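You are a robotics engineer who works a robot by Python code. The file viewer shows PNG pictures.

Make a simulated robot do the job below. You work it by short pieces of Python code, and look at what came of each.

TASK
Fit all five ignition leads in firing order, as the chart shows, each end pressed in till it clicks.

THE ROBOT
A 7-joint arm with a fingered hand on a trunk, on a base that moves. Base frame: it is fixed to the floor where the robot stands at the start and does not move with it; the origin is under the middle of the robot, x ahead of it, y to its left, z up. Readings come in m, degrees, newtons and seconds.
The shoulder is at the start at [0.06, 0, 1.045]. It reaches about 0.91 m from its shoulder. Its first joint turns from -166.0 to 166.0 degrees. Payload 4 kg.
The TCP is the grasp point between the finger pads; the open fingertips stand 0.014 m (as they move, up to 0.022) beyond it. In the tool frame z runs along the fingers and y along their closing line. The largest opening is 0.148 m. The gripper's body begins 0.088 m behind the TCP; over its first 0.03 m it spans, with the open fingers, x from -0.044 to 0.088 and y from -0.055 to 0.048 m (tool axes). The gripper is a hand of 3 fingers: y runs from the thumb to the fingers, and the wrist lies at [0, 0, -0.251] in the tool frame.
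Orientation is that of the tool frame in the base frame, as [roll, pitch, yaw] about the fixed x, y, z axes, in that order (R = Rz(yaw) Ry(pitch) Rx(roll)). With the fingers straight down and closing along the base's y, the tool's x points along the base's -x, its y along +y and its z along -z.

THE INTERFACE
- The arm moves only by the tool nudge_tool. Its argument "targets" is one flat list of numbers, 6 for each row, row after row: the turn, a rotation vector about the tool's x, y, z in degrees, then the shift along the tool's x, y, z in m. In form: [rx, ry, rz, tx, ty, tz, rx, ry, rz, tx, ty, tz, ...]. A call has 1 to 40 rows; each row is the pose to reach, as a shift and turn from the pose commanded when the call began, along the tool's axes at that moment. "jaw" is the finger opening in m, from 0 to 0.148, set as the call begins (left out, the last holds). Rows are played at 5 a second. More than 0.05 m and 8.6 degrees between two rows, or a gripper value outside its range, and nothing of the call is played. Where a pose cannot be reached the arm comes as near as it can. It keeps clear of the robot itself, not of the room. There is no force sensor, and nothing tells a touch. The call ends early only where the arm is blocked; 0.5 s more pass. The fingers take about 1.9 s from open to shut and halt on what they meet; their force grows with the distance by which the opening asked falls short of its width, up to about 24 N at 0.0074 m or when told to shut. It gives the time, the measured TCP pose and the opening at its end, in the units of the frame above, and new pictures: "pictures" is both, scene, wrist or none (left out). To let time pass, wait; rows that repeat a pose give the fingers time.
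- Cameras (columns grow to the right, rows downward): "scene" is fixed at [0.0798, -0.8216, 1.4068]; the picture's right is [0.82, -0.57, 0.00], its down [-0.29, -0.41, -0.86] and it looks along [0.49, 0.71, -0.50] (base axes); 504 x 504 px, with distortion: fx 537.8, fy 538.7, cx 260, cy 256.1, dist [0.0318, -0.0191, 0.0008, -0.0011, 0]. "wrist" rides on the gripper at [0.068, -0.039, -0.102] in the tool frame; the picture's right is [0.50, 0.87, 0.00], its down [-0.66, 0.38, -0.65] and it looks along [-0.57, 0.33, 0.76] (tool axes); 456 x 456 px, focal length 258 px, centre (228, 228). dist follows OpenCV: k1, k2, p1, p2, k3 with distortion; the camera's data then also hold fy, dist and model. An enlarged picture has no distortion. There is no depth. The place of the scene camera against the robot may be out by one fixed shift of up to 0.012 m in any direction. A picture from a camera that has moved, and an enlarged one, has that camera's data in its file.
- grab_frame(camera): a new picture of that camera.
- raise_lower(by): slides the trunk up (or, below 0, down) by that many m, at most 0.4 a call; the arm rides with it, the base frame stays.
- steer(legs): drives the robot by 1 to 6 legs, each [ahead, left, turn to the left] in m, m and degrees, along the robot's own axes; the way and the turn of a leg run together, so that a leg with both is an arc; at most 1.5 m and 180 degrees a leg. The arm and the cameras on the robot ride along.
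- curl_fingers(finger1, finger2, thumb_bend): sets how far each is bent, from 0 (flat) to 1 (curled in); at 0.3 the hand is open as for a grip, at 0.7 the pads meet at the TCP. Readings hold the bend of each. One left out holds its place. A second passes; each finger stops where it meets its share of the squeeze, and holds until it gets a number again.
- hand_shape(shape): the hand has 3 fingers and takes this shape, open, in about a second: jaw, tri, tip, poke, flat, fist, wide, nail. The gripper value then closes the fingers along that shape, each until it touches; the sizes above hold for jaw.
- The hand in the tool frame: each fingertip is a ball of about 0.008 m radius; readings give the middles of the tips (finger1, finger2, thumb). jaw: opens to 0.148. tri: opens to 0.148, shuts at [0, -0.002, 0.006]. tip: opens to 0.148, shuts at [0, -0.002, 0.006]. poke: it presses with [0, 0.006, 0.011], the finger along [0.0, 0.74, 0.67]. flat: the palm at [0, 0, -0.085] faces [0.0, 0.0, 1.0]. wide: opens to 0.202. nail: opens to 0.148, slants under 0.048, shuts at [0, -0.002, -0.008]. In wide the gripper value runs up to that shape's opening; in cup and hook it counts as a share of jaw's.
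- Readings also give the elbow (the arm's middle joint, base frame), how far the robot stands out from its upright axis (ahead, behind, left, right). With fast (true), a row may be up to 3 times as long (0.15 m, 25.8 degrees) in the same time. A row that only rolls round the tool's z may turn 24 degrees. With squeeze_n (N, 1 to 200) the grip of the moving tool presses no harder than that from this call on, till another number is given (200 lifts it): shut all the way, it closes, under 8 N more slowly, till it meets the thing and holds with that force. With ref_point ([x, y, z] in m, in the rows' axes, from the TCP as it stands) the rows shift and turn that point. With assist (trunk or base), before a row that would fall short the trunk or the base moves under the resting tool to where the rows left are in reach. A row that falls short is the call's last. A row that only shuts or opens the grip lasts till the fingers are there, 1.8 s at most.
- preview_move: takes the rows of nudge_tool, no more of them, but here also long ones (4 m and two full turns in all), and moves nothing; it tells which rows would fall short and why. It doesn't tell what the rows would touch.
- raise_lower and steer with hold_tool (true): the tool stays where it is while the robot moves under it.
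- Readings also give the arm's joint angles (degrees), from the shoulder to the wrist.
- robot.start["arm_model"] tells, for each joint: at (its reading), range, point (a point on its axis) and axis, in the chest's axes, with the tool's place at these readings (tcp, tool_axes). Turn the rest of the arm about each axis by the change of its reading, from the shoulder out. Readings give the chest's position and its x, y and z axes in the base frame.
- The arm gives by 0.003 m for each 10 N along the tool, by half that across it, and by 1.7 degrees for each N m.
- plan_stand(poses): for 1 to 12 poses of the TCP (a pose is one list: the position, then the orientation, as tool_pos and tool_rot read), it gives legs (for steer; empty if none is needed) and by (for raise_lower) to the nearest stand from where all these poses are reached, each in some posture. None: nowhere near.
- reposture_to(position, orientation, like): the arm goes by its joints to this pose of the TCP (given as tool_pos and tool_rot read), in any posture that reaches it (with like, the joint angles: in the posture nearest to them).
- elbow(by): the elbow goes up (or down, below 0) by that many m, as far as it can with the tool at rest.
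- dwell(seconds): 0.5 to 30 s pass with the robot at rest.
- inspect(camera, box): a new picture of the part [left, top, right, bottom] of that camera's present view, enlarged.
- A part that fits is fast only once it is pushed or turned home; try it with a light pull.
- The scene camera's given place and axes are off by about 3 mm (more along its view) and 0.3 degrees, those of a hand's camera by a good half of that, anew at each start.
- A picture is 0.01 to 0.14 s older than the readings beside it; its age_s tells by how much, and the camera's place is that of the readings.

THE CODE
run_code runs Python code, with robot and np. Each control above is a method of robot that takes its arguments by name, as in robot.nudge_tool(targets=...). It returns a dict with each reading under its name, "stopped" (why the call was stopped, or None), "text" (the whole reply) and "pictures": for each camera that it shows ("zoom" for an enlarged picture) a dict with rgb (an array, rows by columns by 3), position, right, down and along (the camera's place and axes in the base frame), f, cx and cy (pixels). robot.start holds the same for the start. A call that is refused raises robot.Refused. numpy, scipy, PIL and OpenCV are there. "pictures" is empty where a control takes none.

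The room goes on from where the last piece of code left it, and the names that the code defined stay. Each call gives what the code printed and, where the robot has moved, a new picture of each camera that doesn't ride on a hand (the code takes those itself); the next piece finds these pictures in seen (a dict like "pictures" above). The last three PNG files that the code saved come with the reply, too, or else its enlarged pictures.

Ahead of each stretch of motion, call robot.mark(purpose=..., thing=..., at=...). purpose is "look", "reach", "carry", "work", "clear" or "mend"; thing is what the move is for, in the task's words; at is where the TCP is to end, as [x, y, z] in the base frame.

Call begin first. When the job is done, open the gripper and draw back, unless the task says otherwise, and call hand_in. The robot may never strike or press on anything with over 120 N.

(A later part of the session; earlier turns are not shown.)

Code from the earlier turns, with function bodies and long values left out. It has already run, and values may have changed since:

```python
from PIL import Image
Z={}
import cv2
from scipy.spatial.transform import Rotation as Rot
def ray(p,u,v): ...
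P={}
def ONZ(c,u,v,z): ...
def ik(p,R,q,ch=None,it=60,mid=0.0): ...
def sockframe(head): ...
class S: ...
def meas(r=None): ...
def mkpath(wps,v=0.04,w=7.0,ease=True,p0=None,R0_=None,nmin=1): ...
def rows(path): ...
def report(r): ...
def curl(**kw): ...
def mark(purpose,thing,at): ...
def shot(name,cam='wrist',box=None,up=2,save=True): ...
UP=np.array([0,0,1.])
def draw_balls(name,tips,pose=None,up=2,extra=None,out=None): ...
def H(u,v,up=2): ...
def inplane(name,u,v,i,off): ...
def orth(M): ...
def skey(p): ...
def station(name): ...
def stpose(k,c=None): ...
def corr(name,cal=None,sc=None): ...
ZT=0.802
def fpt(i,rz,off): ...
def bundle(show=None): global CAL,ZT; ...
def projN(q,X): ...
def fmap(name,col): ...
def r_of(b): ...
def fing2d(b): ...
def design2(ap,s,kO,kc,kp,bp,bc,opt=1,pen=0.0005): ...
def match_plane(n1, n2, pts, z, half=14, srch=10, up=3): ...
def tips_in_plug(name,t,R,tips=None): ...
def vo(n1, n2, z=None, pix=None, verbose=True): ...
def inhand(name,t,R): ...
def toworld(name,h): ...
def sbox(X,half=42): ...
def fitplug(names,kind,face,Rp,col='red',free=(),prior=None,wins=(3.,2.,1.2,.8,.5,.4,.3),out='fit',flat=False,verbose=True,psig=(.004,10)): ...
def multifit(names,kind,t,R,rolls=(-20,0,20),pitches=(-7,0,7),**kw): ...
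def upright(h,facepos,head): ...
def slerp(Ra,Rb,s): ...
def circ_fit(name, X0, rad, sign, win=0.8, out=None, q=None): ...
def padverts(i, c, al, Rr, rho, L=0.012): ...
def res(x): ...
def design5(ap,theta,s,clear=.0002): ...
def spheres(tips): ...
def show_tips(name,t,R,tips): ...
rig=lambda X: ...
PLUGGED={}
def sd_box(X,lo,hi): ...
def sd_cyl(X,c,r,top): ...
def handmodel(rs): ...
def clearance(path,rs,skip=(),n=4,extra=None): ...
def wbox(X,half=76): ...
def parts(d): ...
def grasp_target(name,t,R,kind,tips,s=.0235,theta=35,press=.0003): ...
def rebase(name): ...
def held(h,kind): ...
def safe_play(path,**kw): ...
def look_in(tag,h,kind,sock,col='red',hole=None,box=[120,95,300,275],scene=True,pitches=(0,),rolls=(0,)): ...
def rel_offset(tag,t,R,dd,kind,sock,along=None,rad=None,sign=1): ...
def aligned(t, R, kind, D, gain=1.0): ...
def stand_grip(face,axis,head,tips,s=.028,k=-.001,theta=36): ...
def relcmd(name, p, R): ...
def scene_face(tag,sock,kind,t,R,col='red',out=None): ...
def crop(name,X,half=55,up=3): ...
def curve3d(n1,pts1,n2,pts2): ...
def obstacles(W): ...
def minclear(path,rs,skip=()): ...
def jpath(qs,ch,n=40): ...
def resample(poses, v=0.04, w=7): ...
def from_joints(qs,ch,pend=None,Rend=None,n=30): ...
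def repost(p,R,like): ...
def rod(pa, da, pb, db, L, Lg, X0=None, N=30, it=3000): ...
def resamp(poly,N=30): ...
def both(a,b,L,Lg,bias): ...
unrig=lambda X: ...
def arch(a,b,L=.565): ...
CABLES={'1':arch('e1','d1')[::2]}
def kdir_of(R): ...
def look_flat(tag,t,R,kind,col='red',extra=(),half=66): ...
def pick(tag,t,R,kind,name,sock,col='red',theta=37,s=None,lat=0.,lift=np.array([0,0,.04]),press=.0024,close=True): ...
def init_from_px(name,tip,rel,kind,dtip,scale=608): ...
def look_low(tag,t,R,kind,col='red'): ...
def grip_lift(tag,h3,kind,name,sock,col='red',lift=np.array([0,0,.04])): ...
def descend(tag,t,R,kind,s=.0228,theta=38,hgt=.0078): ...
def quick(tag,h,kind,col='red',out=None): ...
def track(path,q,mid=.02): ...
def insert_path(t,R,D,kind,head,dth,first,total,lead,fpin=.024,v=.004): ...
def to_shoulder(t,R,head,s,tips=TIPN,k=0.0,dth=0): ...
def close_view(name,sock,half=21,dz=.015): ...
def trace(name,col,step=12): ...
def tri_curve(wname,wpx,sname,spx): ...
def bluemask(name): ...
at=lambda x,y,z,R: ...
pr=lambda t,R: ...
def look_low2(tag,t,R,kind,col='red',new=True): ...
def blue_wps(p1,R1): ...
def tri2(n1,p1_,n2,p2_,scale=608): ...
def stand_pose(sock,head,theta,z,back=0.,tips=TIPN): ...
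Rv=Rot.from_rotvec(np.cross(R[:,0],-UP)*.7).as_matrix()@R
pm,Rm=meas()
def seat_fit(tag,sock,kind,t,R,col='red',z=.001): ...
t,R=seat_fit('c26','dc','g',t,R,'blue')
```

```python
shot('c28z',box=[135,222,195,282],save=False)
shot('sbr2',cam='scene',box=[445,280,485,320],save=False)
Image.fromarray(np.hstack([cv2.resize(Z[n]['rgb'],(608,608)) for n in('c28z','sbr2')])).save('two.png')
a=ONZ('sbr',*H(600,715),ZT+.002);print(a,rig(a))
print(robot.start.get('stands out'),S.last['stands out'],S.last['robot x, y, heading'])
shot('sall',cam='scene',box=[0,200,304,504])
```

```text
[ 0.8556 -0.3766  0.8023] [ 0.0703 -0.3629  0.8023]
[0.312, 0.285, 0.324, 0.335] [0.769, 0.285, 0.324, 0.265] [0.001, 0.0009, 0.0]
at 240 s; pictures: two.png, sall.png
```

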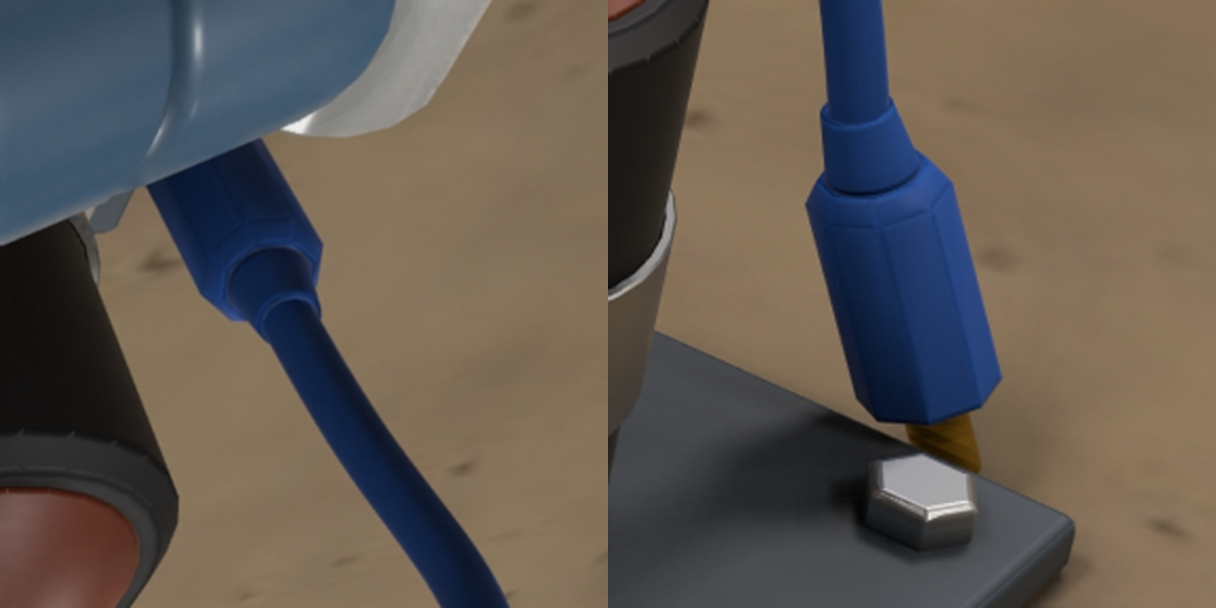

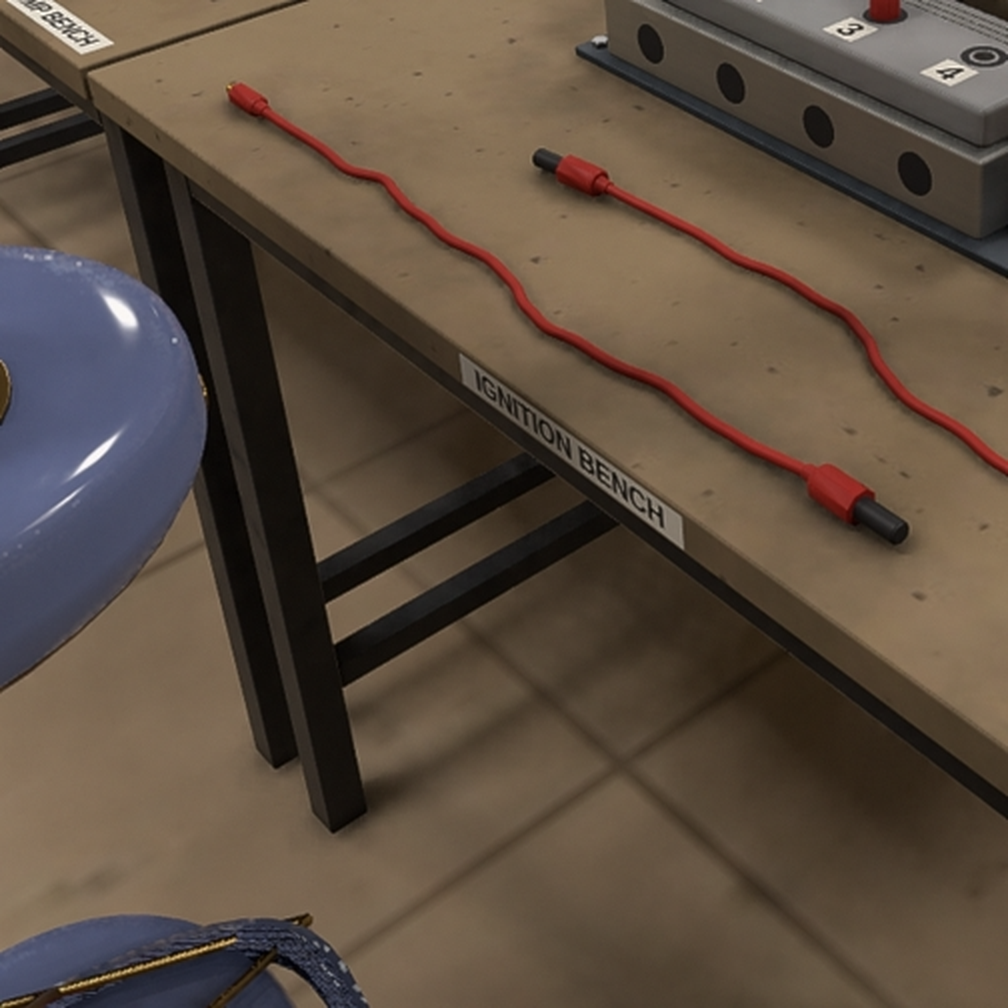

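```python
b,r2=tri2('c28z',(290,318),'sbr2',(857-608,110));b2,r3=tri2('c28z',(268,280),'sbr2',(872-608,178));print(b,r2,b2,r3)
c_,d_=ray(corr('sbr2'),(932-608)*504/608,395*504/608);bb=d_@(b-c_);disc=bb*bb-((b-c_)@(b-c_)-.040**2)
for sg in (1,-1):
    a=c_+d_*(bb+sg*np.sqrt(max(disc,0)));ax=(a-b)/np.linalg.norm(a-b);print(a,ax)
a=c_+d_*(bb+np.sqrt(max(disc,0)));ax=(a-b)/np.linalg.norm(a-b)
R0_=Rot.from_rotvec(np.cross(-UP,ax)).as_matrix()@sockframe(0)
tR,RR,dd=multifit(['c28z','sbr2'],'g',a,R0_,rolls=(-15,0,15),pitches=(0,),col='blue')
print(rig(tR),rig(tR+RR[:,0]*.0133),np.degrees(np.arccos(-RR[2,0])))
for j in range(8):
    kk=RR@Rot.from_euler('X',45*j,degrees=True).as_matrix()[:,2];print(j,np.round(kk,2),'head %.0f'%np.degrees(np.arctan2(-kk[1],-kk[0])))
```

```text
[ 0.8489 -0.3578  0.8494] [0.0004] [ 0.8506 -0.3608  0.8407] [0.0007]
[ 0.8557 -0.3715  0.8124] [ 0.1688 -0.3413 -0.9247]
[ 0.8278 -0.3878  0.8334] [-0.5278 -0.7501 -0.3986]
alts [(172, [-13.7, 2.5, -1.0]), (172, [-13.7, 2.5, -1.0]), (144, [15.2, 2.1, -1.3])]
face [ 0.8572 -0.3704  0.8123] axis [ 0.2052 -0.3112 -0.9279] yaw -56.6 {} inl [(69, 71), (107, 121)] score 172.2 scene off [-0.5  0.1]
[ 0.0729 -0.3572  0.8123] [ 0.0749 -0.3617  0.8   ] 21.88731620208104
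0 [-0.96 -0.27 -0.12] head 16
1 [-0.82  0.46 -0.34] head -29
2 [-0.21  0.91 -0.35] head -77
3 [ 0.53  0.83 -0.16] head -122
4 [0.96 0.27 0.12] head -164
5 [ 0.82 -0.46  0.34] head 151
6 [ 0.21 -0.91  0.35] head 103
7 [-0.53 -0.83  0.16] head 58
at 240 s; pictures: fit.png
```

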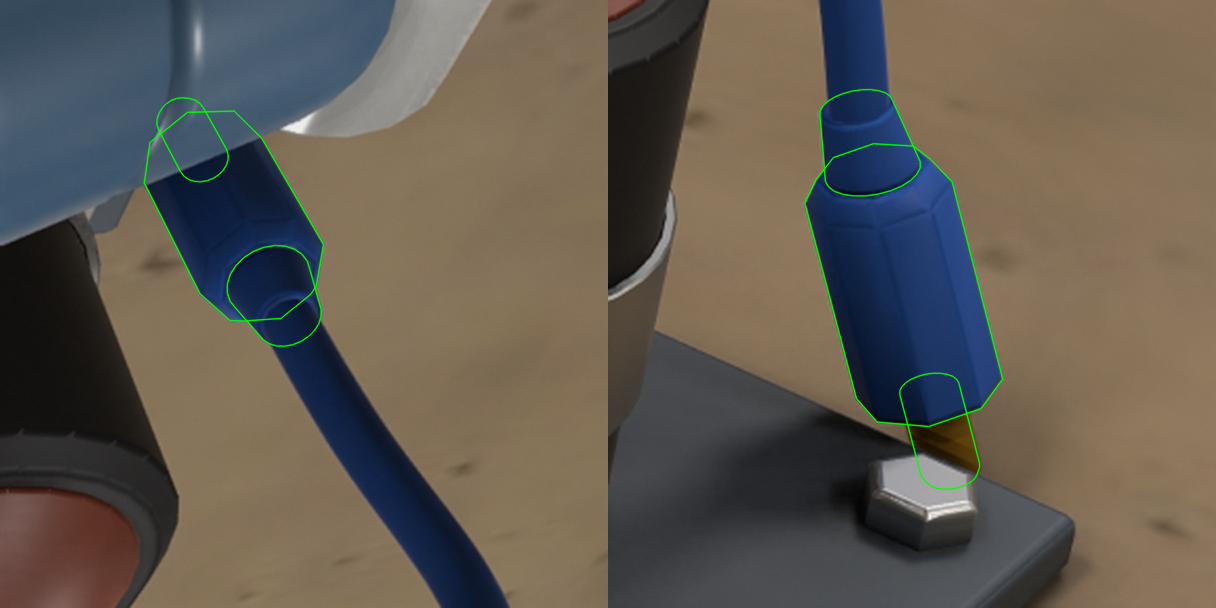

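```python
PLUGGED['dc']='g';CABLES.pop('C',None)
pp,Rp_=np.array([.735,-.305,.985]),sockframe(-10)@design5(.009,52,.03)['R']
path=mkpath([(S.p+np.array([-.016,-.002,.004]),S.R),(S.p+np.array([-.055,-.02,.022]),slerp(S.R,Rp_,.15)),(np.array([.695,-.275,.99]),slerp(S.R,Rp_,.7)),(pp,Rp_)],v=.025,w=6)
print(len(path),robot.preview_move(targets=rows(path))['text'][:200]);print(np.round(track(path,np.array(S.last['joint angles']))[-1]))
clearance(path,[.021,.021,.018],n=5)
mark('clear','blue coil lead, distributor end',path[3][0])
curl(finger1=.635,finger2=.635,thumb_bend=.64)
mark('reach','blue coil lead, cable of the free end',pp)
safe_play(path)
shot('c29z',box=[60,40,400,380]);shot('sm',cam='scene',box=[340,160,500,320])
```

```text
10 every row is in reach
fingertips at the last pose, as now bent (base frame): [[0.742, -0.295, 0.986], [0.739, -0.317, 0.986], [0.731, -0.303, 0.969]]
[ 21.  43. -13.  78.  72.  23. -76.   0.]
clearance [('plug dc', np.float64(-0.9), 'f2.0', 0), ('lead dc', np.float64(2.2), 'f2.0', 0), ('dc', np.float64(17.1), 'f3.0', 0), ('lead d1', np.float64(17.4), 'f1.0', 0), ('plug d1', np.float64(17.8), 'f1.0', 0)]
t 241.5 stopped None tcp [ 0.7421 -0.1885  0.9565] err mm [0.1 1.  0.2] rot err [0.2  0.03 0.2 ] q [7.4, 49.7, -26.0, 62.8, 47.3, 49.5, -53.4] bend [0.63, 0.63, 0.64] chest z 1.0452
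tips [[0.0196, 0.0095, 0.0067], [-0.0195, 0.0108, 0.0062], [0.0008, -0.019, 0.0065]] opening 0.0197
t 243.8 stopped None tcp [ 0.733  -0.3015  0.984 ] err mm [-2.   3.5 -1. ] rot err [ 0.07  0.39 -0.  ] q [19.8, 42.8, -15.2, 78.3, 73.2, 23.9, -76.6] bend [0.63, 0.63, 0.64] chest z 1.0446
at 244 s; pictures: scene, c29z.png, sm.png
```

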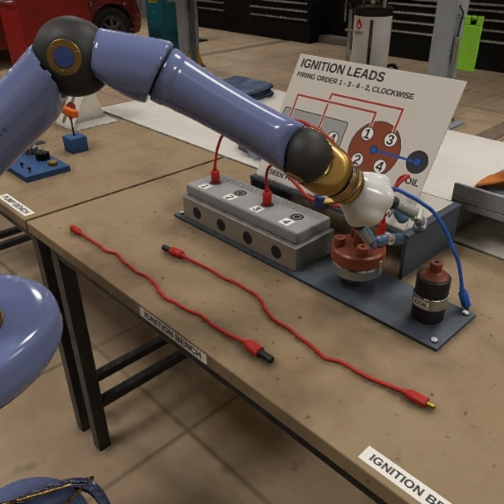

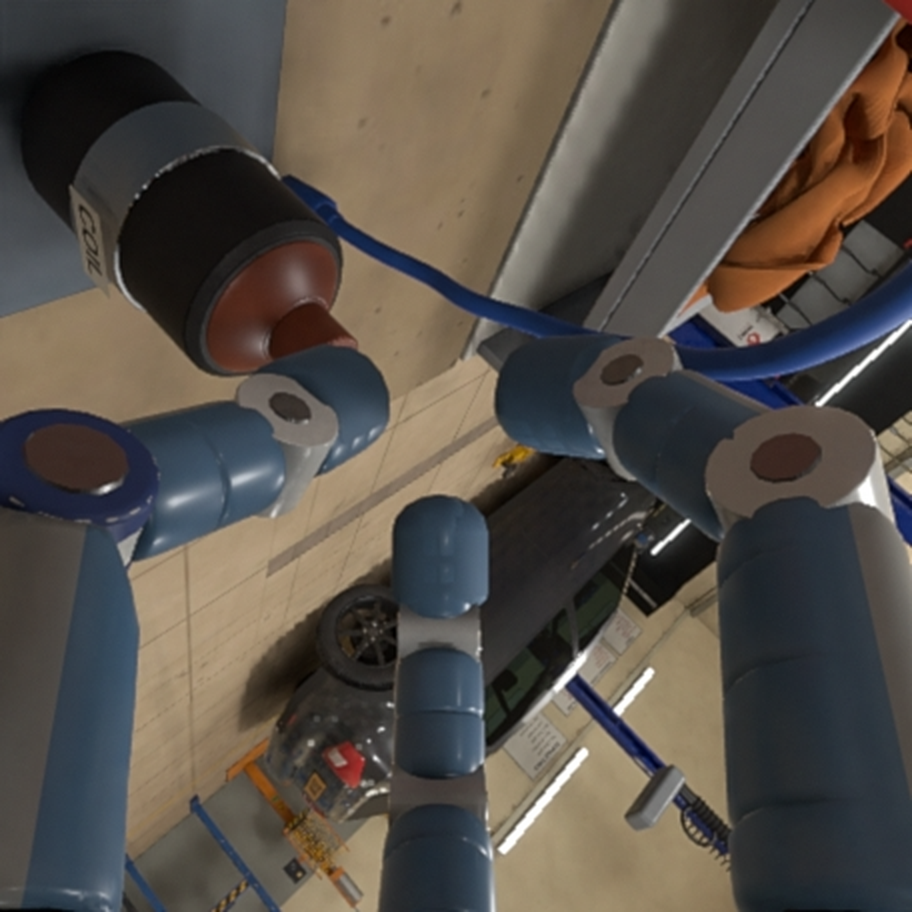

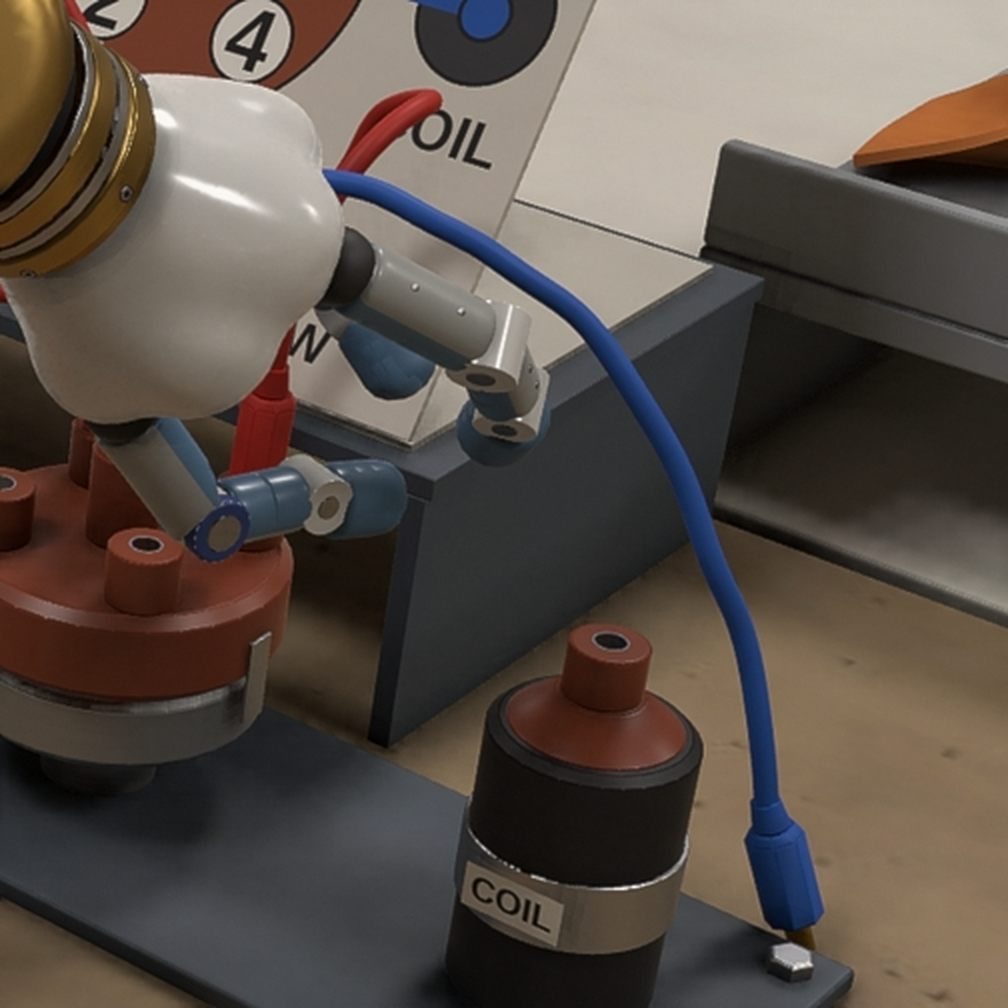

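```python
wpx=[H(*p) for p in [(337,222),(370,247),(420,271),(470,302),(520,318),(570,332),(700,363),(760,362),(820,347),(870,323),(905,298)]]
spx=[H(*p) for p in [(768,815),(762,740),(750,670),(735,615),(712,565),(693,505),(668,450),(640,400),(605,345),(565,303),(510,266),(450,230),(390,198),(330,181)]]
XB=tri_curve('c29z',wpx,'sm',spx);s_=np.r_[0,np.cumsum(np.linalg.norm(np.diff(XB[:,:3],axis=0),axis=1))]+.042
print(np.round(np.c_[XB,s_,np.linalg.norm(XB[:,:2]-P['dc'][:2],axis=1)],4))
```

```text
[[ 0.8492 -0.3582  0.8492  0.1245  0.042   0.1958]
 [ 0.8462 -0.354   0.8704  0.1364  0.0638  0.1906]
 [ 0.843  -0.3445  0.8968  0.0652  0.0921  0.1808]
 [ 0.8334 -0.3339  0.925   0.1532  0.1237  0.1668]
 [ 0.83   -0.3237  0.9447  0.1496  0.1461  0.1564]
 [ 0.8244 -0.3128  0.9627  0.1424  0.1679  0.1441]
 [ 0.8009 -0.2843  0.9998  0.1767  0.2203  0.1077]
 [ 0.7883 -0.2707  1.0101  0.1991  0.2415  0.0898]
 [ 0.7801 -0.2589  1.0163  0.0894  0.2572  0.0756]
 [ 0.7754 -0.2497  1.0192  0.0876  0.2678  0.0654]
 [ 0.7717 -0.2432  1.0201  0.0952  0.2754  0.0579]]
at 244 s; pictures: none, as the robot has not moved
```

```python
up_=np.array([P['dc']+UP*.04,P['dc']+np.array([.002,-.006,.068]),P['dc']+np.array([.01,-.025,.092]),XB[-1,:3],XB[-3,:3],XB[-4,:3]])
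CABLES['blue']=up_
c_,d_=ray(corr('sm'),*H(425,98));print([np.round(c_+d_*L,3) for L in (.98,1.0,1.02,1.04)])
CABLES['3']=np.array([P['d3']+UP*.04,P['d3']+np.array([.005,-.005,.075]),c_+d_*1.0,c_+d_*1.03,P['d1']+np.array([-.005,-.02,.055]),P['d1']+np.array([-.02,.04,.055]),[.735,-.02,1.0],P['e3']+np.array([.01,-.03,.11]),P['e3']+UP*.07])
qn=np.array(S.last['joint angles']);res_=[]
def cable_pose(X,a,az,th,tips):
    k=np.array([np.cos(np.radians(az)),np.sin(np.radians(az)),0]);k-=a*(k@a);k/=np.linalg.norm(k)
    Rg=np.c_[a,np.cross(k,a),k]@design5(.009,th,.02)['R'];sp=spheres(tips);return X-Rg@((sp[0]+sp[1])/2),Rg
TIPC=[[.01,.005,.007],[-.01,.005,.007],[.0008,-.019,.0065]]
for i in (3,4,5):
    X=XB[i,:3];a=XB[i-1,:3]-(XB[i+1,:3] if i<5 else XB[i,:3]+(XB[i+1,:3]-XB[i,:3])*.35);a/=np.linalg.norm(a)
    for az in (175,195,215,235):
        for th in (42,55,68):
            p_,R_=cable_pose(X,a,az,th,TIPC);q,e=ik(p_,R_,qn,it=40,mid=.02);w=p_-R_[:,2]*.251
            print(i,az,th,'wrist %.3f'%np.linalg.norm(w-[.06,0,1.045]),np.round(q),'%.0f'%(e*1000),end=' ');clearance([(p_,R_)],[.021,.021,.019],n=2)
```

```text
[array([ 0.79 , -0.248,  1.044]), array([ 0.804, -0.236,  1.037]), array([ 0.819, -0.225,  1.03 ]), array([ 0.833, -0.213,  1.023])]
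3 175 42 wrist 0.616 [  25.   62.   -1.   56.   81.    7. -109.] 0 clearance [('coil', np.float64(-11.2), 'f3.1', 0), ('coilbody', np.float64(-5.9), 'f3.0', 0)]
3 175 55 wrist 0.603 [  17.   66.  -22.   62.  140.   30. -151.] 0 clearance [('coilbody', np.float64(-18.2), 'f3.2', 0), ('coil', np.float64(-16.1), 'f3.1', 0)]
3 175 68 wrist 0.608 [  21.   72.  -20.   60.  151.   46. -163.] 0 clearance [('coilbody', np.float64(-30.5), 'f3.2', 0), ('coil', np.float64(-20.9), 'f3.2', 0)]
3 195 42 wrist 0.644 [ 25.  69. -15.  40.  64.  31. -95.] 0 clearance [('coil', np.float64(-13.2), 'f3.1', 0), ('coilbody', np.float64(-0.8), 'f3.0', 0)]
3 195 55 wrist 0.638 [  33.   70.    0.   45.   82.   32. -126.] 0 clearance [('coilbody', np.float64(-8.9), 'f3.2', 0), ('coil', np.float64(-8.1), 'f3.1', 0)]
3 195 68 wrist 0.647 [  36.   77.    3.   38.   96.   42. -141.] 0 clearance [('coilbody', np.float64(-21.8), 'f3.2', 0), ('coil', np.float64(-3.1), 'f3.2', 0)]
3 215 42 wrist 0.687 [ 29.  82. -22.   9.  56.  56. -89.] 30 clearance [('coil', np.float64(2.6), 'f3.1', 0), ('coilbody', np.float64(4.2), 'f3.0', 0)]
3 215 55 wrist 0.689 [  33.   76.   -8.   27.   66.   52. -113.] 30 clearance [('coilbody', np.float64(-2.1), 'f3.0', 0), ('coil', np.float64(8.2), 'f3.1', 0)]
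3 215 68 wrist 0.703 [  37.   90.   -4.    6.   72.   61. -114.] 48 clearance [('coilbody', np.float64(-5.7), 'f3.1', 0), ('coil', np.float64(13.8), 'f3.1', 0)]
3 235 42 wrist 0.737 [  30.   80.  -19.   10.   50.   67. -102.] 75 clearance [('coilbody', np.float64(11.4), 'f3.0', 0), ('coil', np.float64(18.2), 'f3.1', 0)]
3 235 55 wrist 0.750 [  33.   78.  -11.   19.   59.   68. -115.] 88 clearance [('coilbody', np.float64(8.5), 'f3.0', 0), ('coil', np.float64(16.5), 'f1.1', 0)]
3 235 68 wrist 0.770 [  37.   76.   -2.   29.   65.   67. -127.] 92 clearance [('coilbody', np.float64(8.0), 'f3.0', 0), ('coil', np.float64(9.0), 'f1.1', 0)]
4 175 42 wrist 0.607 [  22.   59.   -3.   60.   73.    2. -104.] 0 clearance [('coil', np.float64(-1.5), 'f3.1', 0), ('d4', np.float64(-0.4), 'camera', 0)]
4 175 55 wrist 0.592 [  10.   64.  -32.   66.  144.   30. -152.] 0 clearance [('coil', np.float64(-8.0), 'f3.1', 0), ('d4', np.float64(-0.6), 'camera', 0)]
4 175 68 wrist 0.594 [  15.   69.  -28.   65.  154.   46. -164.] 0 clearance [('coil', np.float64(-15.8), 'f3.2', 0), ('coilbody', np.float64(-7.4), 'f3.2', 0)]
4 195 42 wrist 0.632 [ 20.  63. -17.  48.  61.  26. -95.] 0 clearance [('coil', np.float64(0.5), 'f3.0', 0), ('cable blue', np.float64(19.9), 'palm', 0)]
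4 195 55 wrist 0.623 [  32.   63.    2.   53.   83.   25. -132.] 0 clearance [('coil', np.float64(-7.4), 'f3.2', 0), ('coilbody', np.float64(14.5), 'f3.0', 0)]
4 195 68 wrist 0.629 [  35.   69.    2.   50.  101.   38. -150.] 0 clearance [('coil', np.float64(-11.6), 'f3.2', 0), ('coilbody', np.float64(2.5), 'f3.2', 0)]
4 215 42 wrist 0.671 [ 28.  80. -25.   8.  52.  54. -84.] 10 clearance [('coil', np.float64(8.2), 'f3.0', 0), ('cable blue', np.float64(22.5), 'f1.2', 0)]
4 215 55 wrist 0.670 [  31.   77.  -12.   21.   62.   51. -106.] 8 clearance [('coil', np.float64(3.3), 'f3.1', 0), ('coilbody', np.float64(19.9), 'f3.0', 0)]
4 215 68 wrist 0.682 [  36.   87.   -6.    7.   69.   58. -113.] 24 clearance [('coil', np.float64(3.0), 'f3.1', 0), ('coilbody', np.float64(12.5), 'f3.2', 0)]
4 235 42 wrist 0.720 [ 28.  78. -22.  10.  47.  66. -98.] 59 clearance [('coil', np.float64(19.3), 'f3.0', 0), ('cable blue', np.float64(27.1), 'f1.2', 0)]
4 235 55 wrist 0.730 [  31.   75.  -14.   19.   56.   66. -112.] 68 clearance [('coil', np.float64(17.1), 'f3.0', 0), ('coilbody', np.float64(24.6), 'f3.0', 0)]
4 235 68 wrist 0.747 [  35.   75.   -6.   26.   62.   67. -123.] 81 clearance [('coil', np.float64(17.8), 'f3.1', 0), ('coilbody', np.float64(19.4), 'f3.0', 0)]
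5 175 42 wrist 0.583 [   3.   62.  -40.   70.  141.   26. -147.] 0 clearance [('d4', np.float64(0.7), 'camera', 0), ('coil', np.float64(11.1), 'f3.1', 0)]
5 175 55 wrist 0.579 [   7.   65.  -37.   71.  155.   43. -162.] 0 clearance [('coil', np.float64(-1.2), 'f3.1', 0), ('cap', np.float64(2.7), 'camera', 0)]
5 175 68 wrist 0.594 [  15.   70.  -29.   66.  158.   57. -171.] 0 clearance [('coil', np.float64(-13.3), 'f3.2', 0), ('coilbody', np.float64(5.6), 'f3.2', 0)]
5 195 42 wrist 0.606 [  30.   57.    4.   61.   80.   14. -136.] 0 clearance [('coil', np.float64(15.1), 'f3.0', 0), ('cable blue', np.float64(22.6), 'f1.2', 0)]
5 195 55 wrist 0.607 [  31.   61.   -1.   60.  107.   32. -160.] 0 clearance [('coil', np.float64(5.2), 'f3.2', 0), ('coilbody', np.float64(27.8), 'f3.2', 0)]
5 195 68 wrist 0.624 [  34.   69.   -3.   52.  112.   47. -163.] 0 clearance [('coil', np.float64(-5.9), 'f3.2', 0), ('coilbody', np.float64(16.8), 'f3.2', 0)]
5 215 42 wrist 0.639 [  26.   63.  -11.   44.   60.   35. -116.] 0 clearance [('coil', np.float64(22.0), 'f3.0', 0), ('cable blue', np.float64(22.9), 'f1.2', 0)]
5 215 55 wrist 0.647 [  33.   68.   -2.   39.   70.   43. -131.] 0 clearance [('coil', np.float64(16.2), 'f3.1', 0), ('cable blue', np.float64(32.1), 'f1.2', 0)]
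5 215 68 wrist 0.667 [  37.   86.   -2.    9.   75.   57. -127.] 4 clearance [('coil', np.float64(7.1), 'f3.2', 0), ('coilbody', np.float64(27.8), 'f3.2', 0)]
5 235 42 wrist 0.679 [  27.   73.  -19.   19.   52.   56. -109.] 20 clearance [('cable blue', np.float64(24.1), 'f1.2', 0), ('coil', np.float64(30.0), 'f3.0', 0)]
5 235 55 wrist 0.695 [  33.   82.  -12.    5.   57.   65. -114.] 36 clearance [('coil', np.float64(25.5), 'f3.0', 0), ('cable blue', np.float64(33.3), 'f1.2', 0)]
5 235 68 wrist 0.720 [  36.   85.   -5.    4.   65.   71. -122.] 59 clearance [('coil', np.float64(22.0), 'f3.1', 0), ('coilbody', np.float64(36.5), 'f3.0', 0)]
at 244 s; pictures: none, as the robot has not moved
```

```python
X=XB[5,:3];a=XB[4,:3]-(XB[5,:3]+(XB[6,:3]-XB[5,:3])*.35);a/=np.linalg.norm(a);aC=a
p_,R_=cable_pose(X,a,210,40,TIPC);kC=kdir=np.array([np.cos(np.radians(210)),np.sin(np.radians(210)),0]);kC=kC-a*(kC@a);kC/=np.linalg.norm(kC);print(a,kC)
path=mkpath([(p_+kC*.045+UP*.028,slerp(S.R,R_,.8)),(p_+kC*.016+UP*.004,R_),(p_,R_)],v=.018,w=6)
def about_dc(p,R,ang,hang,dz,dr=0):
    Q=Rot.from_euler('z',ang,degrees=True).as_matrix();sp=spheres(TIPC);mid=(sp[0]+sp[1])/2;c=p+R@mid
    v=Q@(c-P['dc']);v[:2]*=1+dr/np.linalg.norm(v[:2]);Rn=Rot.from_euler('z',hang,degrees=True).as_matrix()@R
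    return P['dc']+v+UP*dz-Rn@mid,Rn
sw=[about_dc(p_,R_,0,0,.025),about_dc(p_,R_,-20,-6,.036,.004),about_dc(p_,R_,-40,-14,.034,.004),about_dc(p_,R_,-58,-22,.02,.002),about_dc(p_,R_,-58,-22,-.004,.002)]
path2=mkpath(sw,v=.015,w=5,p0=p_,R0_=R_)
print(robot.preview_move(targets=rows(path+path2))['text'][:200]);print(np.round(track(path+path2,qn)[::3]))
clearance(path,[.021,.021,.019],n=3);clearance(path2,[.012,.012,.019],n=4,skip=('cable blue',))
```

```text
[ 0.3483 -0.5245 -0.7769] [-0.853  -0.5211 -0.0306]
every row is in reach
fingertips at the last pose, as now bent (base frame): [[0.683, -0.302, 0.95], [0.687, -0.33, 0.973], [0.666, -0.331, 0.946]]
[[  21.   44.  -14.   77.   73.   25.  -80.    0.]
 [  25.   47.  -12.   69.   69.   27.  -94.    0.]
 [  27.   52.   -9.   61.   64.   29. -107.    0.]
 [  27.   58.   -6.   53.   59.   28. -117.    0.]
 [  26.   60.   -6.   49.   55.   29. -111.    0.]
 [  27.   54.   -6.   55.   53.   27. -109.    0.]
 [  31.   46.   -0.   69.   54.   18. -113.    0.]
 [  36.   39.    8.   83.   54.    7. -114.    0.]
 [  42.   34.   18.   96.   51.   -6. -110.    0.]
 [  44.   38.   22.   97.   44.  -11. -104.    0.]]
clearance [('coil', np.float64(21.1), 'f3.0', 10), ('cable blue', np.float64(21.3), 'f1.2', 11), ('cable 3', np.float64(38.8), 'f1.2', 11)]
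clearance [('coil', np.float64(28.2), 'f3.0', 0), ('cable 3', np.float64(38.1), 'f1.2', 1), ('coilbody', np.float64(47.3), 'f3.0', 0), ('lead d3', np.float64(47.4), 'f1.2', 0)]
at 244 s; pictures: scene
```

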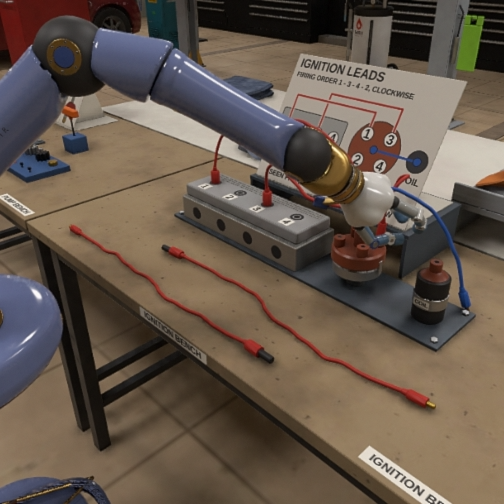

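```python
def about_dc(p,R,ang,hang,dz,dr=0,pitch=0):
    Q=Rot.from_euler('z',ang,degrees=True).as_matrix();sp=spheres(TIPC);mid=(sp[0]+sp[1])/2;c=p+R@mid
    v=Q@(c-P['dc']);v[:2]*=1+dr/np.linalg.norm(v[:2]);Rn=Rot.from_euler('yz',[pitch,hang],degrees=True).as_matrix()@R
    return P['dc']+v+UP*dz-Rn@mid,Rn
def swing(p_,R_): return [about_dc(p_,R_,0,0,.025),about_dc(p_,R_,-20,-5,.036,.004,7),about_dc(p_,R_,-40,-11,.034,.004,16),about_dc(p_,R_,-58,-17,.02,.002,23)]
path2=mkpath(swing(p_,R_)+[about_dc(p_,R_,-58,-17,-.004,.002,23)],v=.015,w=5,p0=p_,R0_=R_)
print(robot.preview_move(targets=rows(path+path2))['text'][:100]);print(np.round(track(path+path2,qn)[12::3]))
Rn=path2[-1][1];a2=Rot.from_euler('z',-58,degrees=True).as_matrix()@aC;print('cable in tool',R_.T@aC,Rn.T@a2)
pc,Rc=relcmd('c29z',p_,R_);print((pc-p_)*1000)
path=mkpath([(p_+kC*.045+UP*.028,slerp(S.R,R_,.8)),(p_+kC*.016+UP*.004,R_),(p_,R_)],v=.018,w=6)
safe_play(path)
shot('c30z',box=[110,100,330,320]);shot('sm',cam='scene',box=[400,190,490,280])
```

```text
every row is in reach
fingertips at the last pose, as now bent (base frame): [[0.679, -0.302, 0.953]
[[  26.   60.   -6.   49.   55.   29. -111.    0.]
 [  24.   57.  -12.   49.   49.   34. -101.    0.]
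 [  22.   51.  -16.   56.   44.   36.  -95.    0.]
 [  18.   47.  -23.   62.   38.   40.  -86.    0.]
 [  13.   43.  -28.   70.   34.   41.  -79.    0.]
 [  13.   44.  -27.   72.   34.   38.  -79.    0.]]
cable in tool [ 0.     -0.6428  0.766 ] [-0.0397 -0.752   0.658 ]
[ 1.8501 -2.1843  0.8497]
t 246.6 stopped None tcp [ 0.8138 -0.3162  0.9611] err mm [-1.3  0.7 -2.9] rot err [ 0.2  -0.01 -0.11] q [23.7, 60.2, -11.8, 50.4, 63.7, 29.6, -116.4] bend [0.63, 0.63, 0.64] chest z 1.0458
at 247 s; pictures: scene, c30z.png, sm.png
```

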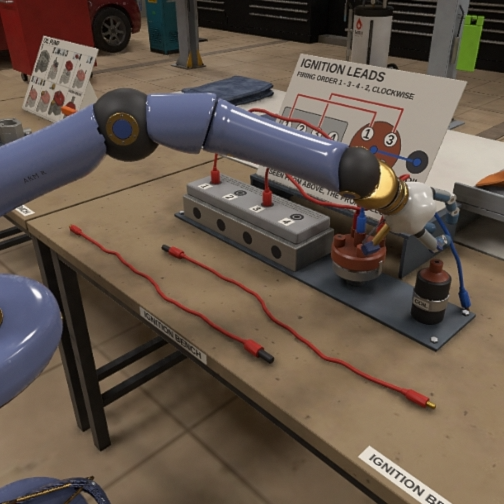

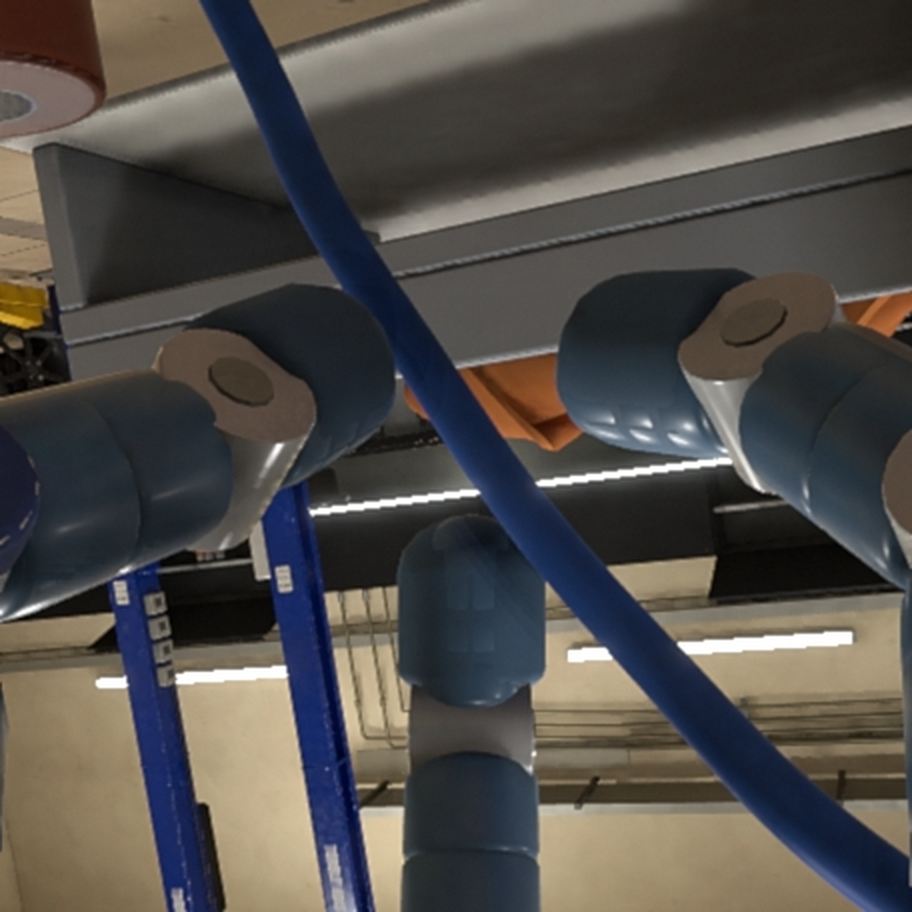

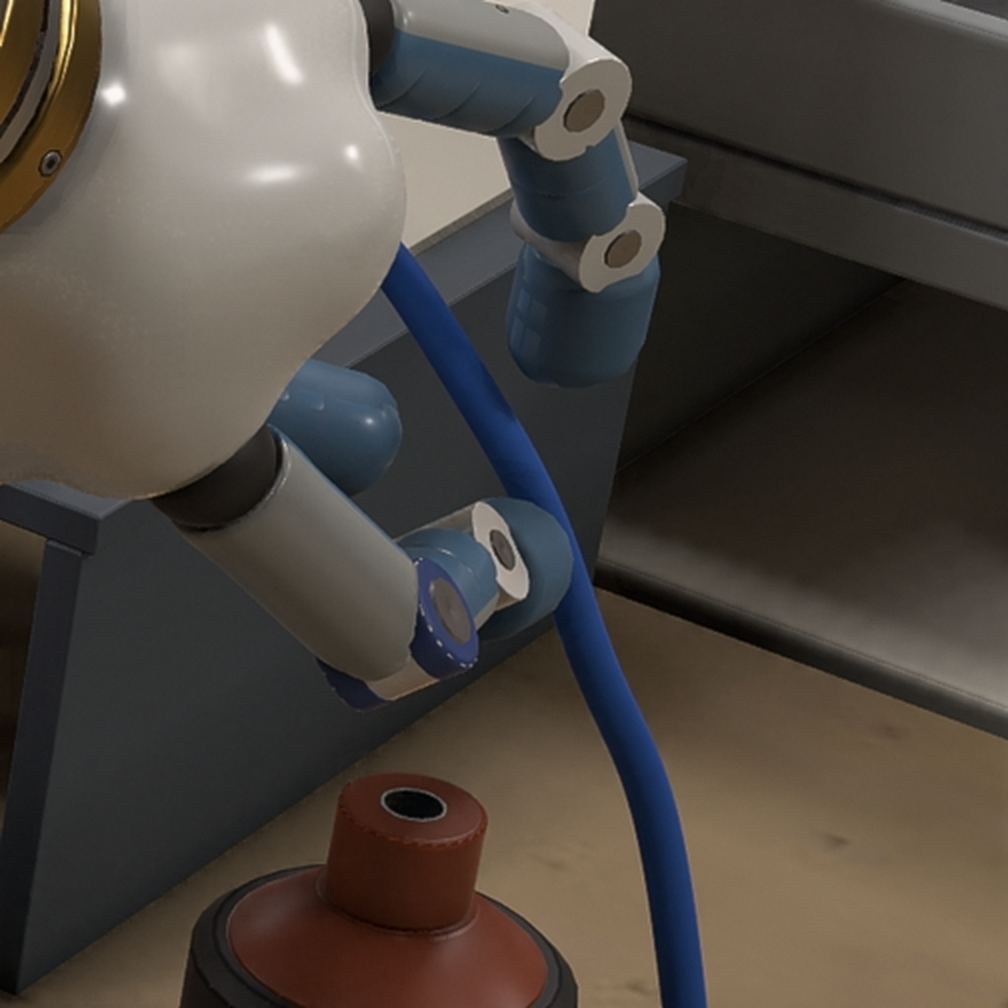

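```python
wpx=[H(*p) for p in [(340,235),(410,352),(455,425),(505,492),(560,565),(625,637)]]
spx=[H(*p) for p in [(680,1000),(660,840),(628,745),(583,620),(540,510),(500,425),(450,345),(395,265)]]
Xc=tri_curve('c30z',wpx,'sm',spx);ps,Rs=stpose(station('c30z'));Xt=(Xc[:,:3]-ps)@Rs;sp=spheres(TIPC);mid=(sp[0]+sp[1])/2
print(np.round(np.c_[(Xt-mid)*1000,Xc[:,3]],1))
dense=np.concatenate([np.linspace(a,b,40) for a,b in zip(Xt[:-1],Xt[1:])]);j=np.linalg.norm(dense-mid,axis=1).argmin();off=dense[j]-mid;print('offset tool',off*1000,'k',(Rs@off)@kC*1000)
```

```text
[[  2.6 -28.9  30.    0.3]
 [ -1.1 -15.3  15.5   0.4]
 [ -2.9  -7.2   6.5   0.3]
 [ -3.6   0.8  -1.9   0.3]
 [ -3.8   8.6 -11.4   0.4]
 [ -3.2  16.9 -20.3   0.2]]
offset tool [-3.5043 -0.671  -0.4393] k 0.8017929915373636
at 247 s; pictures: none, as the robot has not moved
```

```python
safe_play([(S.p+S.R@np.array([-.003,0,0]),S.R)]*2)
curl(finger1=.708,finger2=.708)
tp=np.array(S.last['fingertips']);print('gap',tp[0,0]-tp[1,0])
pC0,RC0=S.p.copy(),S.R.copy()
if .0175<tp[0,0]-tp[1,0]<.023:
    sw=swing(pC0,RC0)
    mark('carry','blue coil lead: swing the free end to the front of the coil',sw[-1][0])
    safe_play(mkpath(sw,v=.012,w=4))
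    print(S.last['fingertips'])
shot('c31z',box=[40,20,380,360]);shot('sm',cam='scene',box=[320,190,500,370])
```

```text
t 247.4 stopped None tcp [ 0.8154 -0.3172  0.964 ] err mm [-0.9  1.8 -1.9] rot err [ 0.2  -0.01 -0.11] q [23.6, 60.8, -12.5, 48.8, 63.1, 30.4, -115.0] bend [0.63, 0.63, 0.64] chest z 1.0458
t 248.2 stopped None tcp [ 0.8154 -0.3172  0.9643] err mm [-0.9  1.8 -1.6] rot err [ 0.2  -0.01 -0.11] q [23.7, 60.8, -12.4, 48.9, 63.1, 30.4, -115.1] bend [0.68, 0.67, 0.64] chest z 1.0458
tips [[0.01, 0.0053, 0.0071], [-0.0108, 0.0054, 0.0069], [0.0008, -0.019, 0.0065]] opening 0.0111
gap 0.0208
t 252.1 stopped None tcp [ 0.6736 -0.3225  0.9887] err mm [-0.3  1.3 -0.7] rot err [ 0.15 -0.15  0.22] q [7.4, 45.1, -37.9, 70.6, 43.1, 43.7, -83.1] bend [0.68, 0.67, 0.64] chest z 1.0462
[[0.01, 0.0053, 0.0071], [-0.0108, 0.0054, 0.0069], [0.0008, -0.019, 0.0065]]
at 252 s; pictures: scene, c31z.png, sm.png
```

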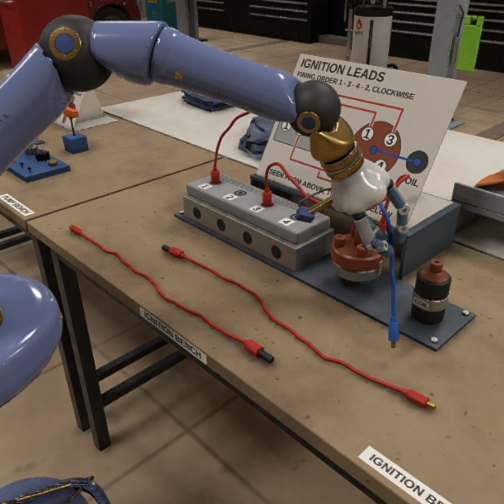

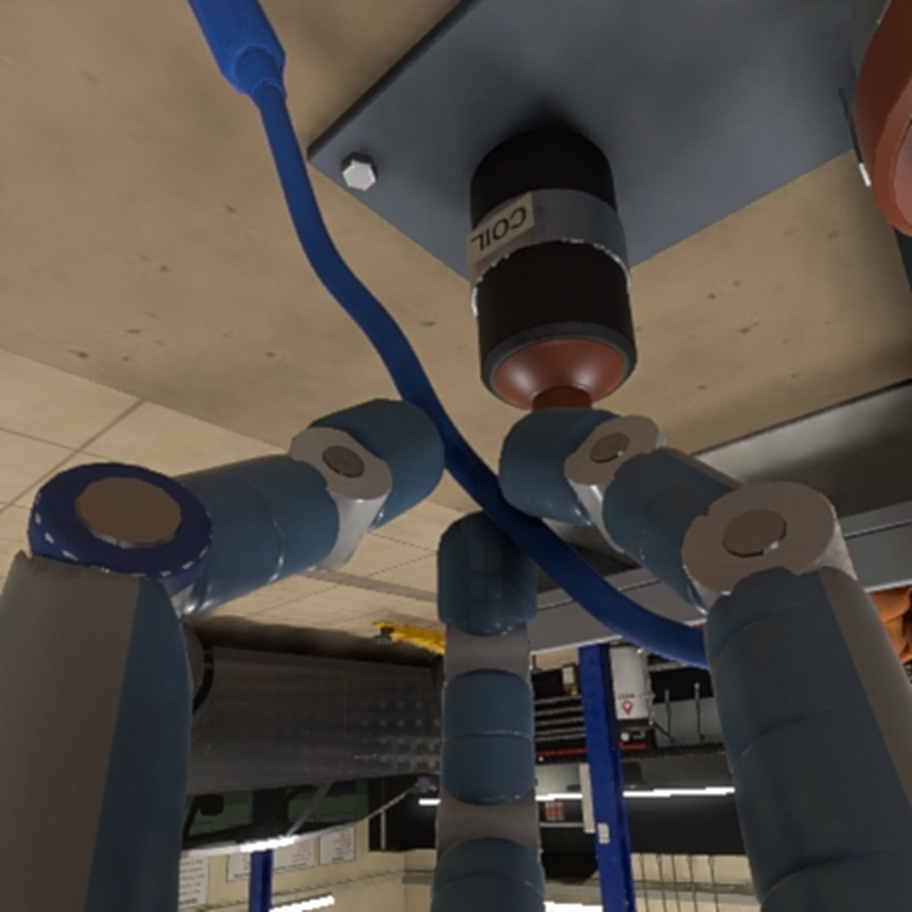

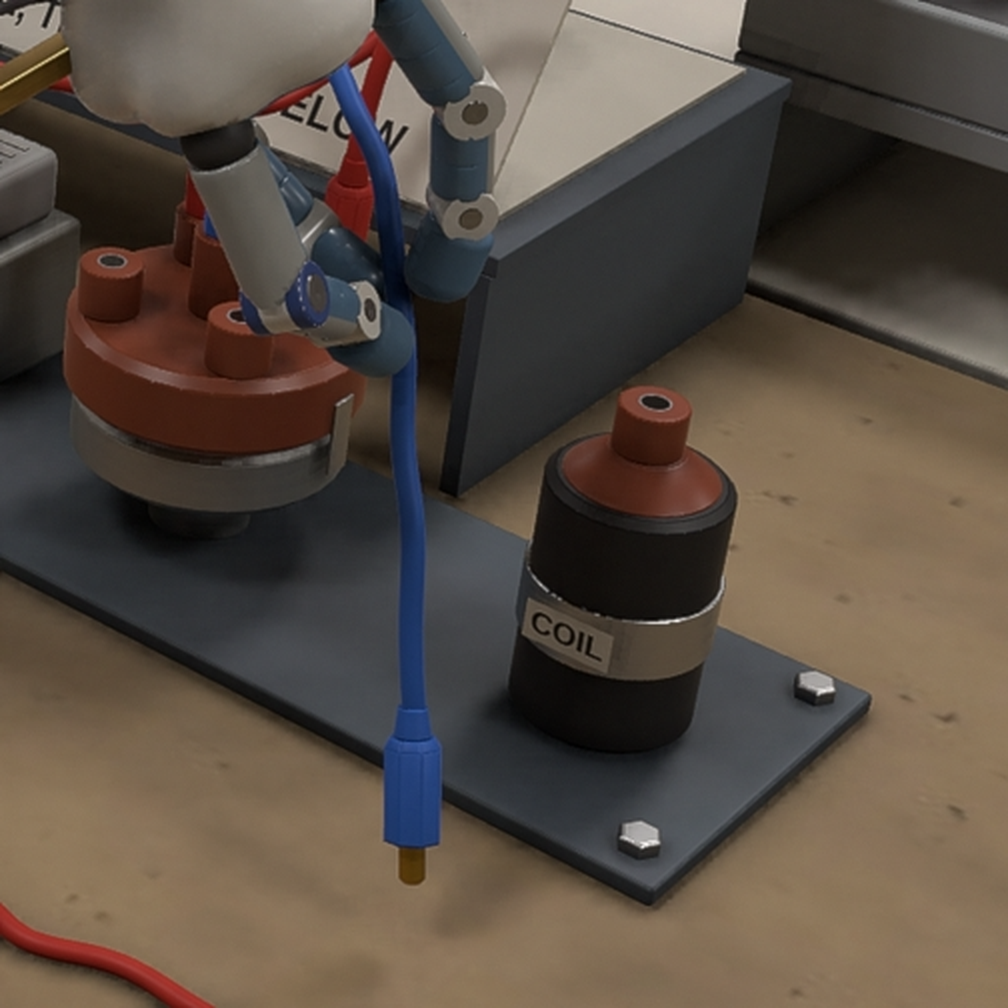

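```python
def two_view_fit(tag,wneck,wname,sname,sneck,sface,col='blue'):
    A=[];b=[]
    for n,p in ((wname,wneck),(sname,sneck)):
        c,d=ray(corr(n),*H(*p));M=np.eye(3)-np.outer(d,d);A.append(M);b.append(M@c)
    X=np.linalg.lstsq(np.vstack(A),np.concatenate(b),rcond=None)[0]
    c_,d_=ray(corr(sname),*H(*sface));bb=d_@(X-c_);disc=bb*bb-((X-c_)@(X-c_)-.040**2);a=c_+d_*(bb+np.sqrt(max(disc,0)));ax=(a-X)/np.linalg.norm(a-X)
    shot(tag+'z',box=wbox(a-ax*.015,45),save=False);shot(tag+'s',cam='scene',box=sbox(a-ax*.015),save=False)
    R0_=Rot.from_rotvec(np.cross(-UP,ax)).as_matrix()@sockframe(0)
    return multifit([tag+'z',tag+'s'],'g',a,R0_,rolls=(-15,0,15),pitches=(0,),col=col)
tR,RR,dd=two_view_fit('c32',(268,95),'c31z','sm',(413,712),(412,838))
tip=tR+RR[:,0]*.0133;print(tip,rig(tip),np.degrees(np.arccos(-RR[2,0])),np.linalg.norm((tip-P['dc'])[:2]))
```

```text
alts [(220, [7.4, -6.1, 6.3]), (179, [0.2, -7.0, 5.9]), (179, [0.2, -7.0, 5.9])]
face [ 0.65   -0.3812  0.8327] axis [-0.1818 -0.316  -0.9312] yaw -119.9 {} inl [(107, 108), (125, 136)] score 215.6 scene off [ 0.  -1.6]
[ 0.6476 -0.3854  0.8203] [-0.1362 -0.3359  0.8203] 21.37795040716078 0.22072993022239992
at 252 s; pictures: fit.png
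```

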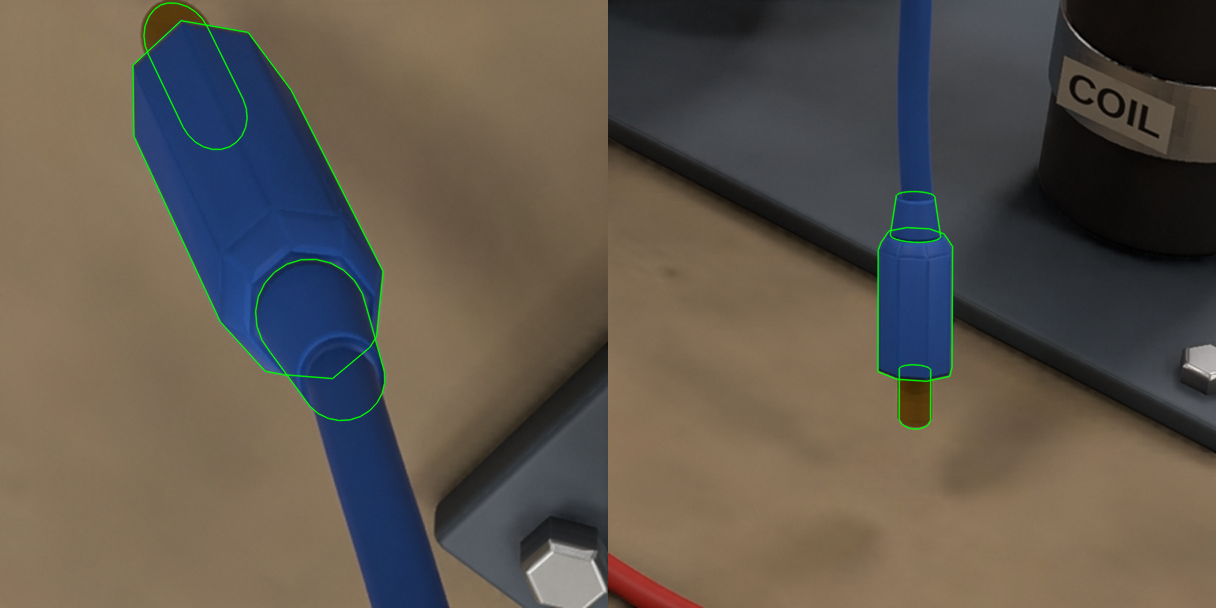

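```python
safe_play(mkpath([(S.p-UP*.023,S.R)],v=.008,nmin=3))
mark('clear','blue coil lead, cable',S.p)
curl(finger1=.635,finger2=.635,thumb_bend=.664)
shot('c33z',box=wbox(tR-UP*.005,60),save=False);shot('c33s',cam='scene',box=sbox(tR),save=False)
tR,RR,dd=multifit(['c33z','c33s'],'g',tR-UP*.02,RR,rolls=(-15,0,15),pitches=(0,),col='blue',wins=(5,4,3,2,1.2,.8,.5,.3))
tip=tR+RR[:,0]*.0133;print(tip,rig(tip),np.degrees(np.arccos(-RR[2,0])))
for j in range(8):
    kk=RR@Rot.from_euler('X',45*j,degrees=True).as_matrix()[:,2];print(j,np.round(kk,2),'head %.0f'%np.degrees(np.arctan2(-kk[1],-kk[0])))
```

```text
t 253.4 stopped None tcp [ 0.6747 -0.3215  0.9652] err mm [ 0.8  2.3 -1.2] rot err [ 0.05 -0.39  0.31] q [8.1, 46.2, -36.2, 72.4, 44.1, 40.7, -84.7] bend [0.68, 0.67, 0.64] chest z 1.0462
t 254.3 stopped None tcp [ 0.6747 -0.3216  0.9651] err mm [ 0.8  2.2 -1.3] rot err [-0.07 -0.15  0.28] q [8.1, 46.2, -36.2, 72.4, 44.1, 40.7, -84.7] bend [0.63, 0.63, 0.66] chest z 1.0462
tips [[0.0174, 0.0103, 0.0065], [-0.0189, 0.0119, 0.0061], [0.0004, -0.0148, 0.0061]] opening 0.0165
alts [(221, [-2.9, -0.4, -5.5]), (221, [-2.9, -0.4, -5.5]), (221, [-2.9, -0.4, -5.5])]
face [ 0.6546 -0.3736  0.8124] axis [-0.1798 -0.2232 -0.958 ] yaw -128.8 {} inl [(110, 118), (124, 134)] score 222.2 scene off [-0.5 -1.3]
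[ 0.6523 -0.3766  0.7996] [-0.1301 -0.3281  0.7996] 16.656669720935252
0 [-0.98  0.11  0.16] head -7
1 [-0.64  0.76 -0.06] head -50
2 [ 0.07  0.97 -0.24] head -94
3 [ 0.75  0.6  -0.28] head -141
4 [ 0.98 -0.11 -0.16] head 173
5 [ 0.64 -0.76  0.06] head 130
6 [-0.07 -0.97  0.24] head 86
7 [-0.75 -0.6   0.28] head 39
at 254 s; pictures: scene, fit.png
```

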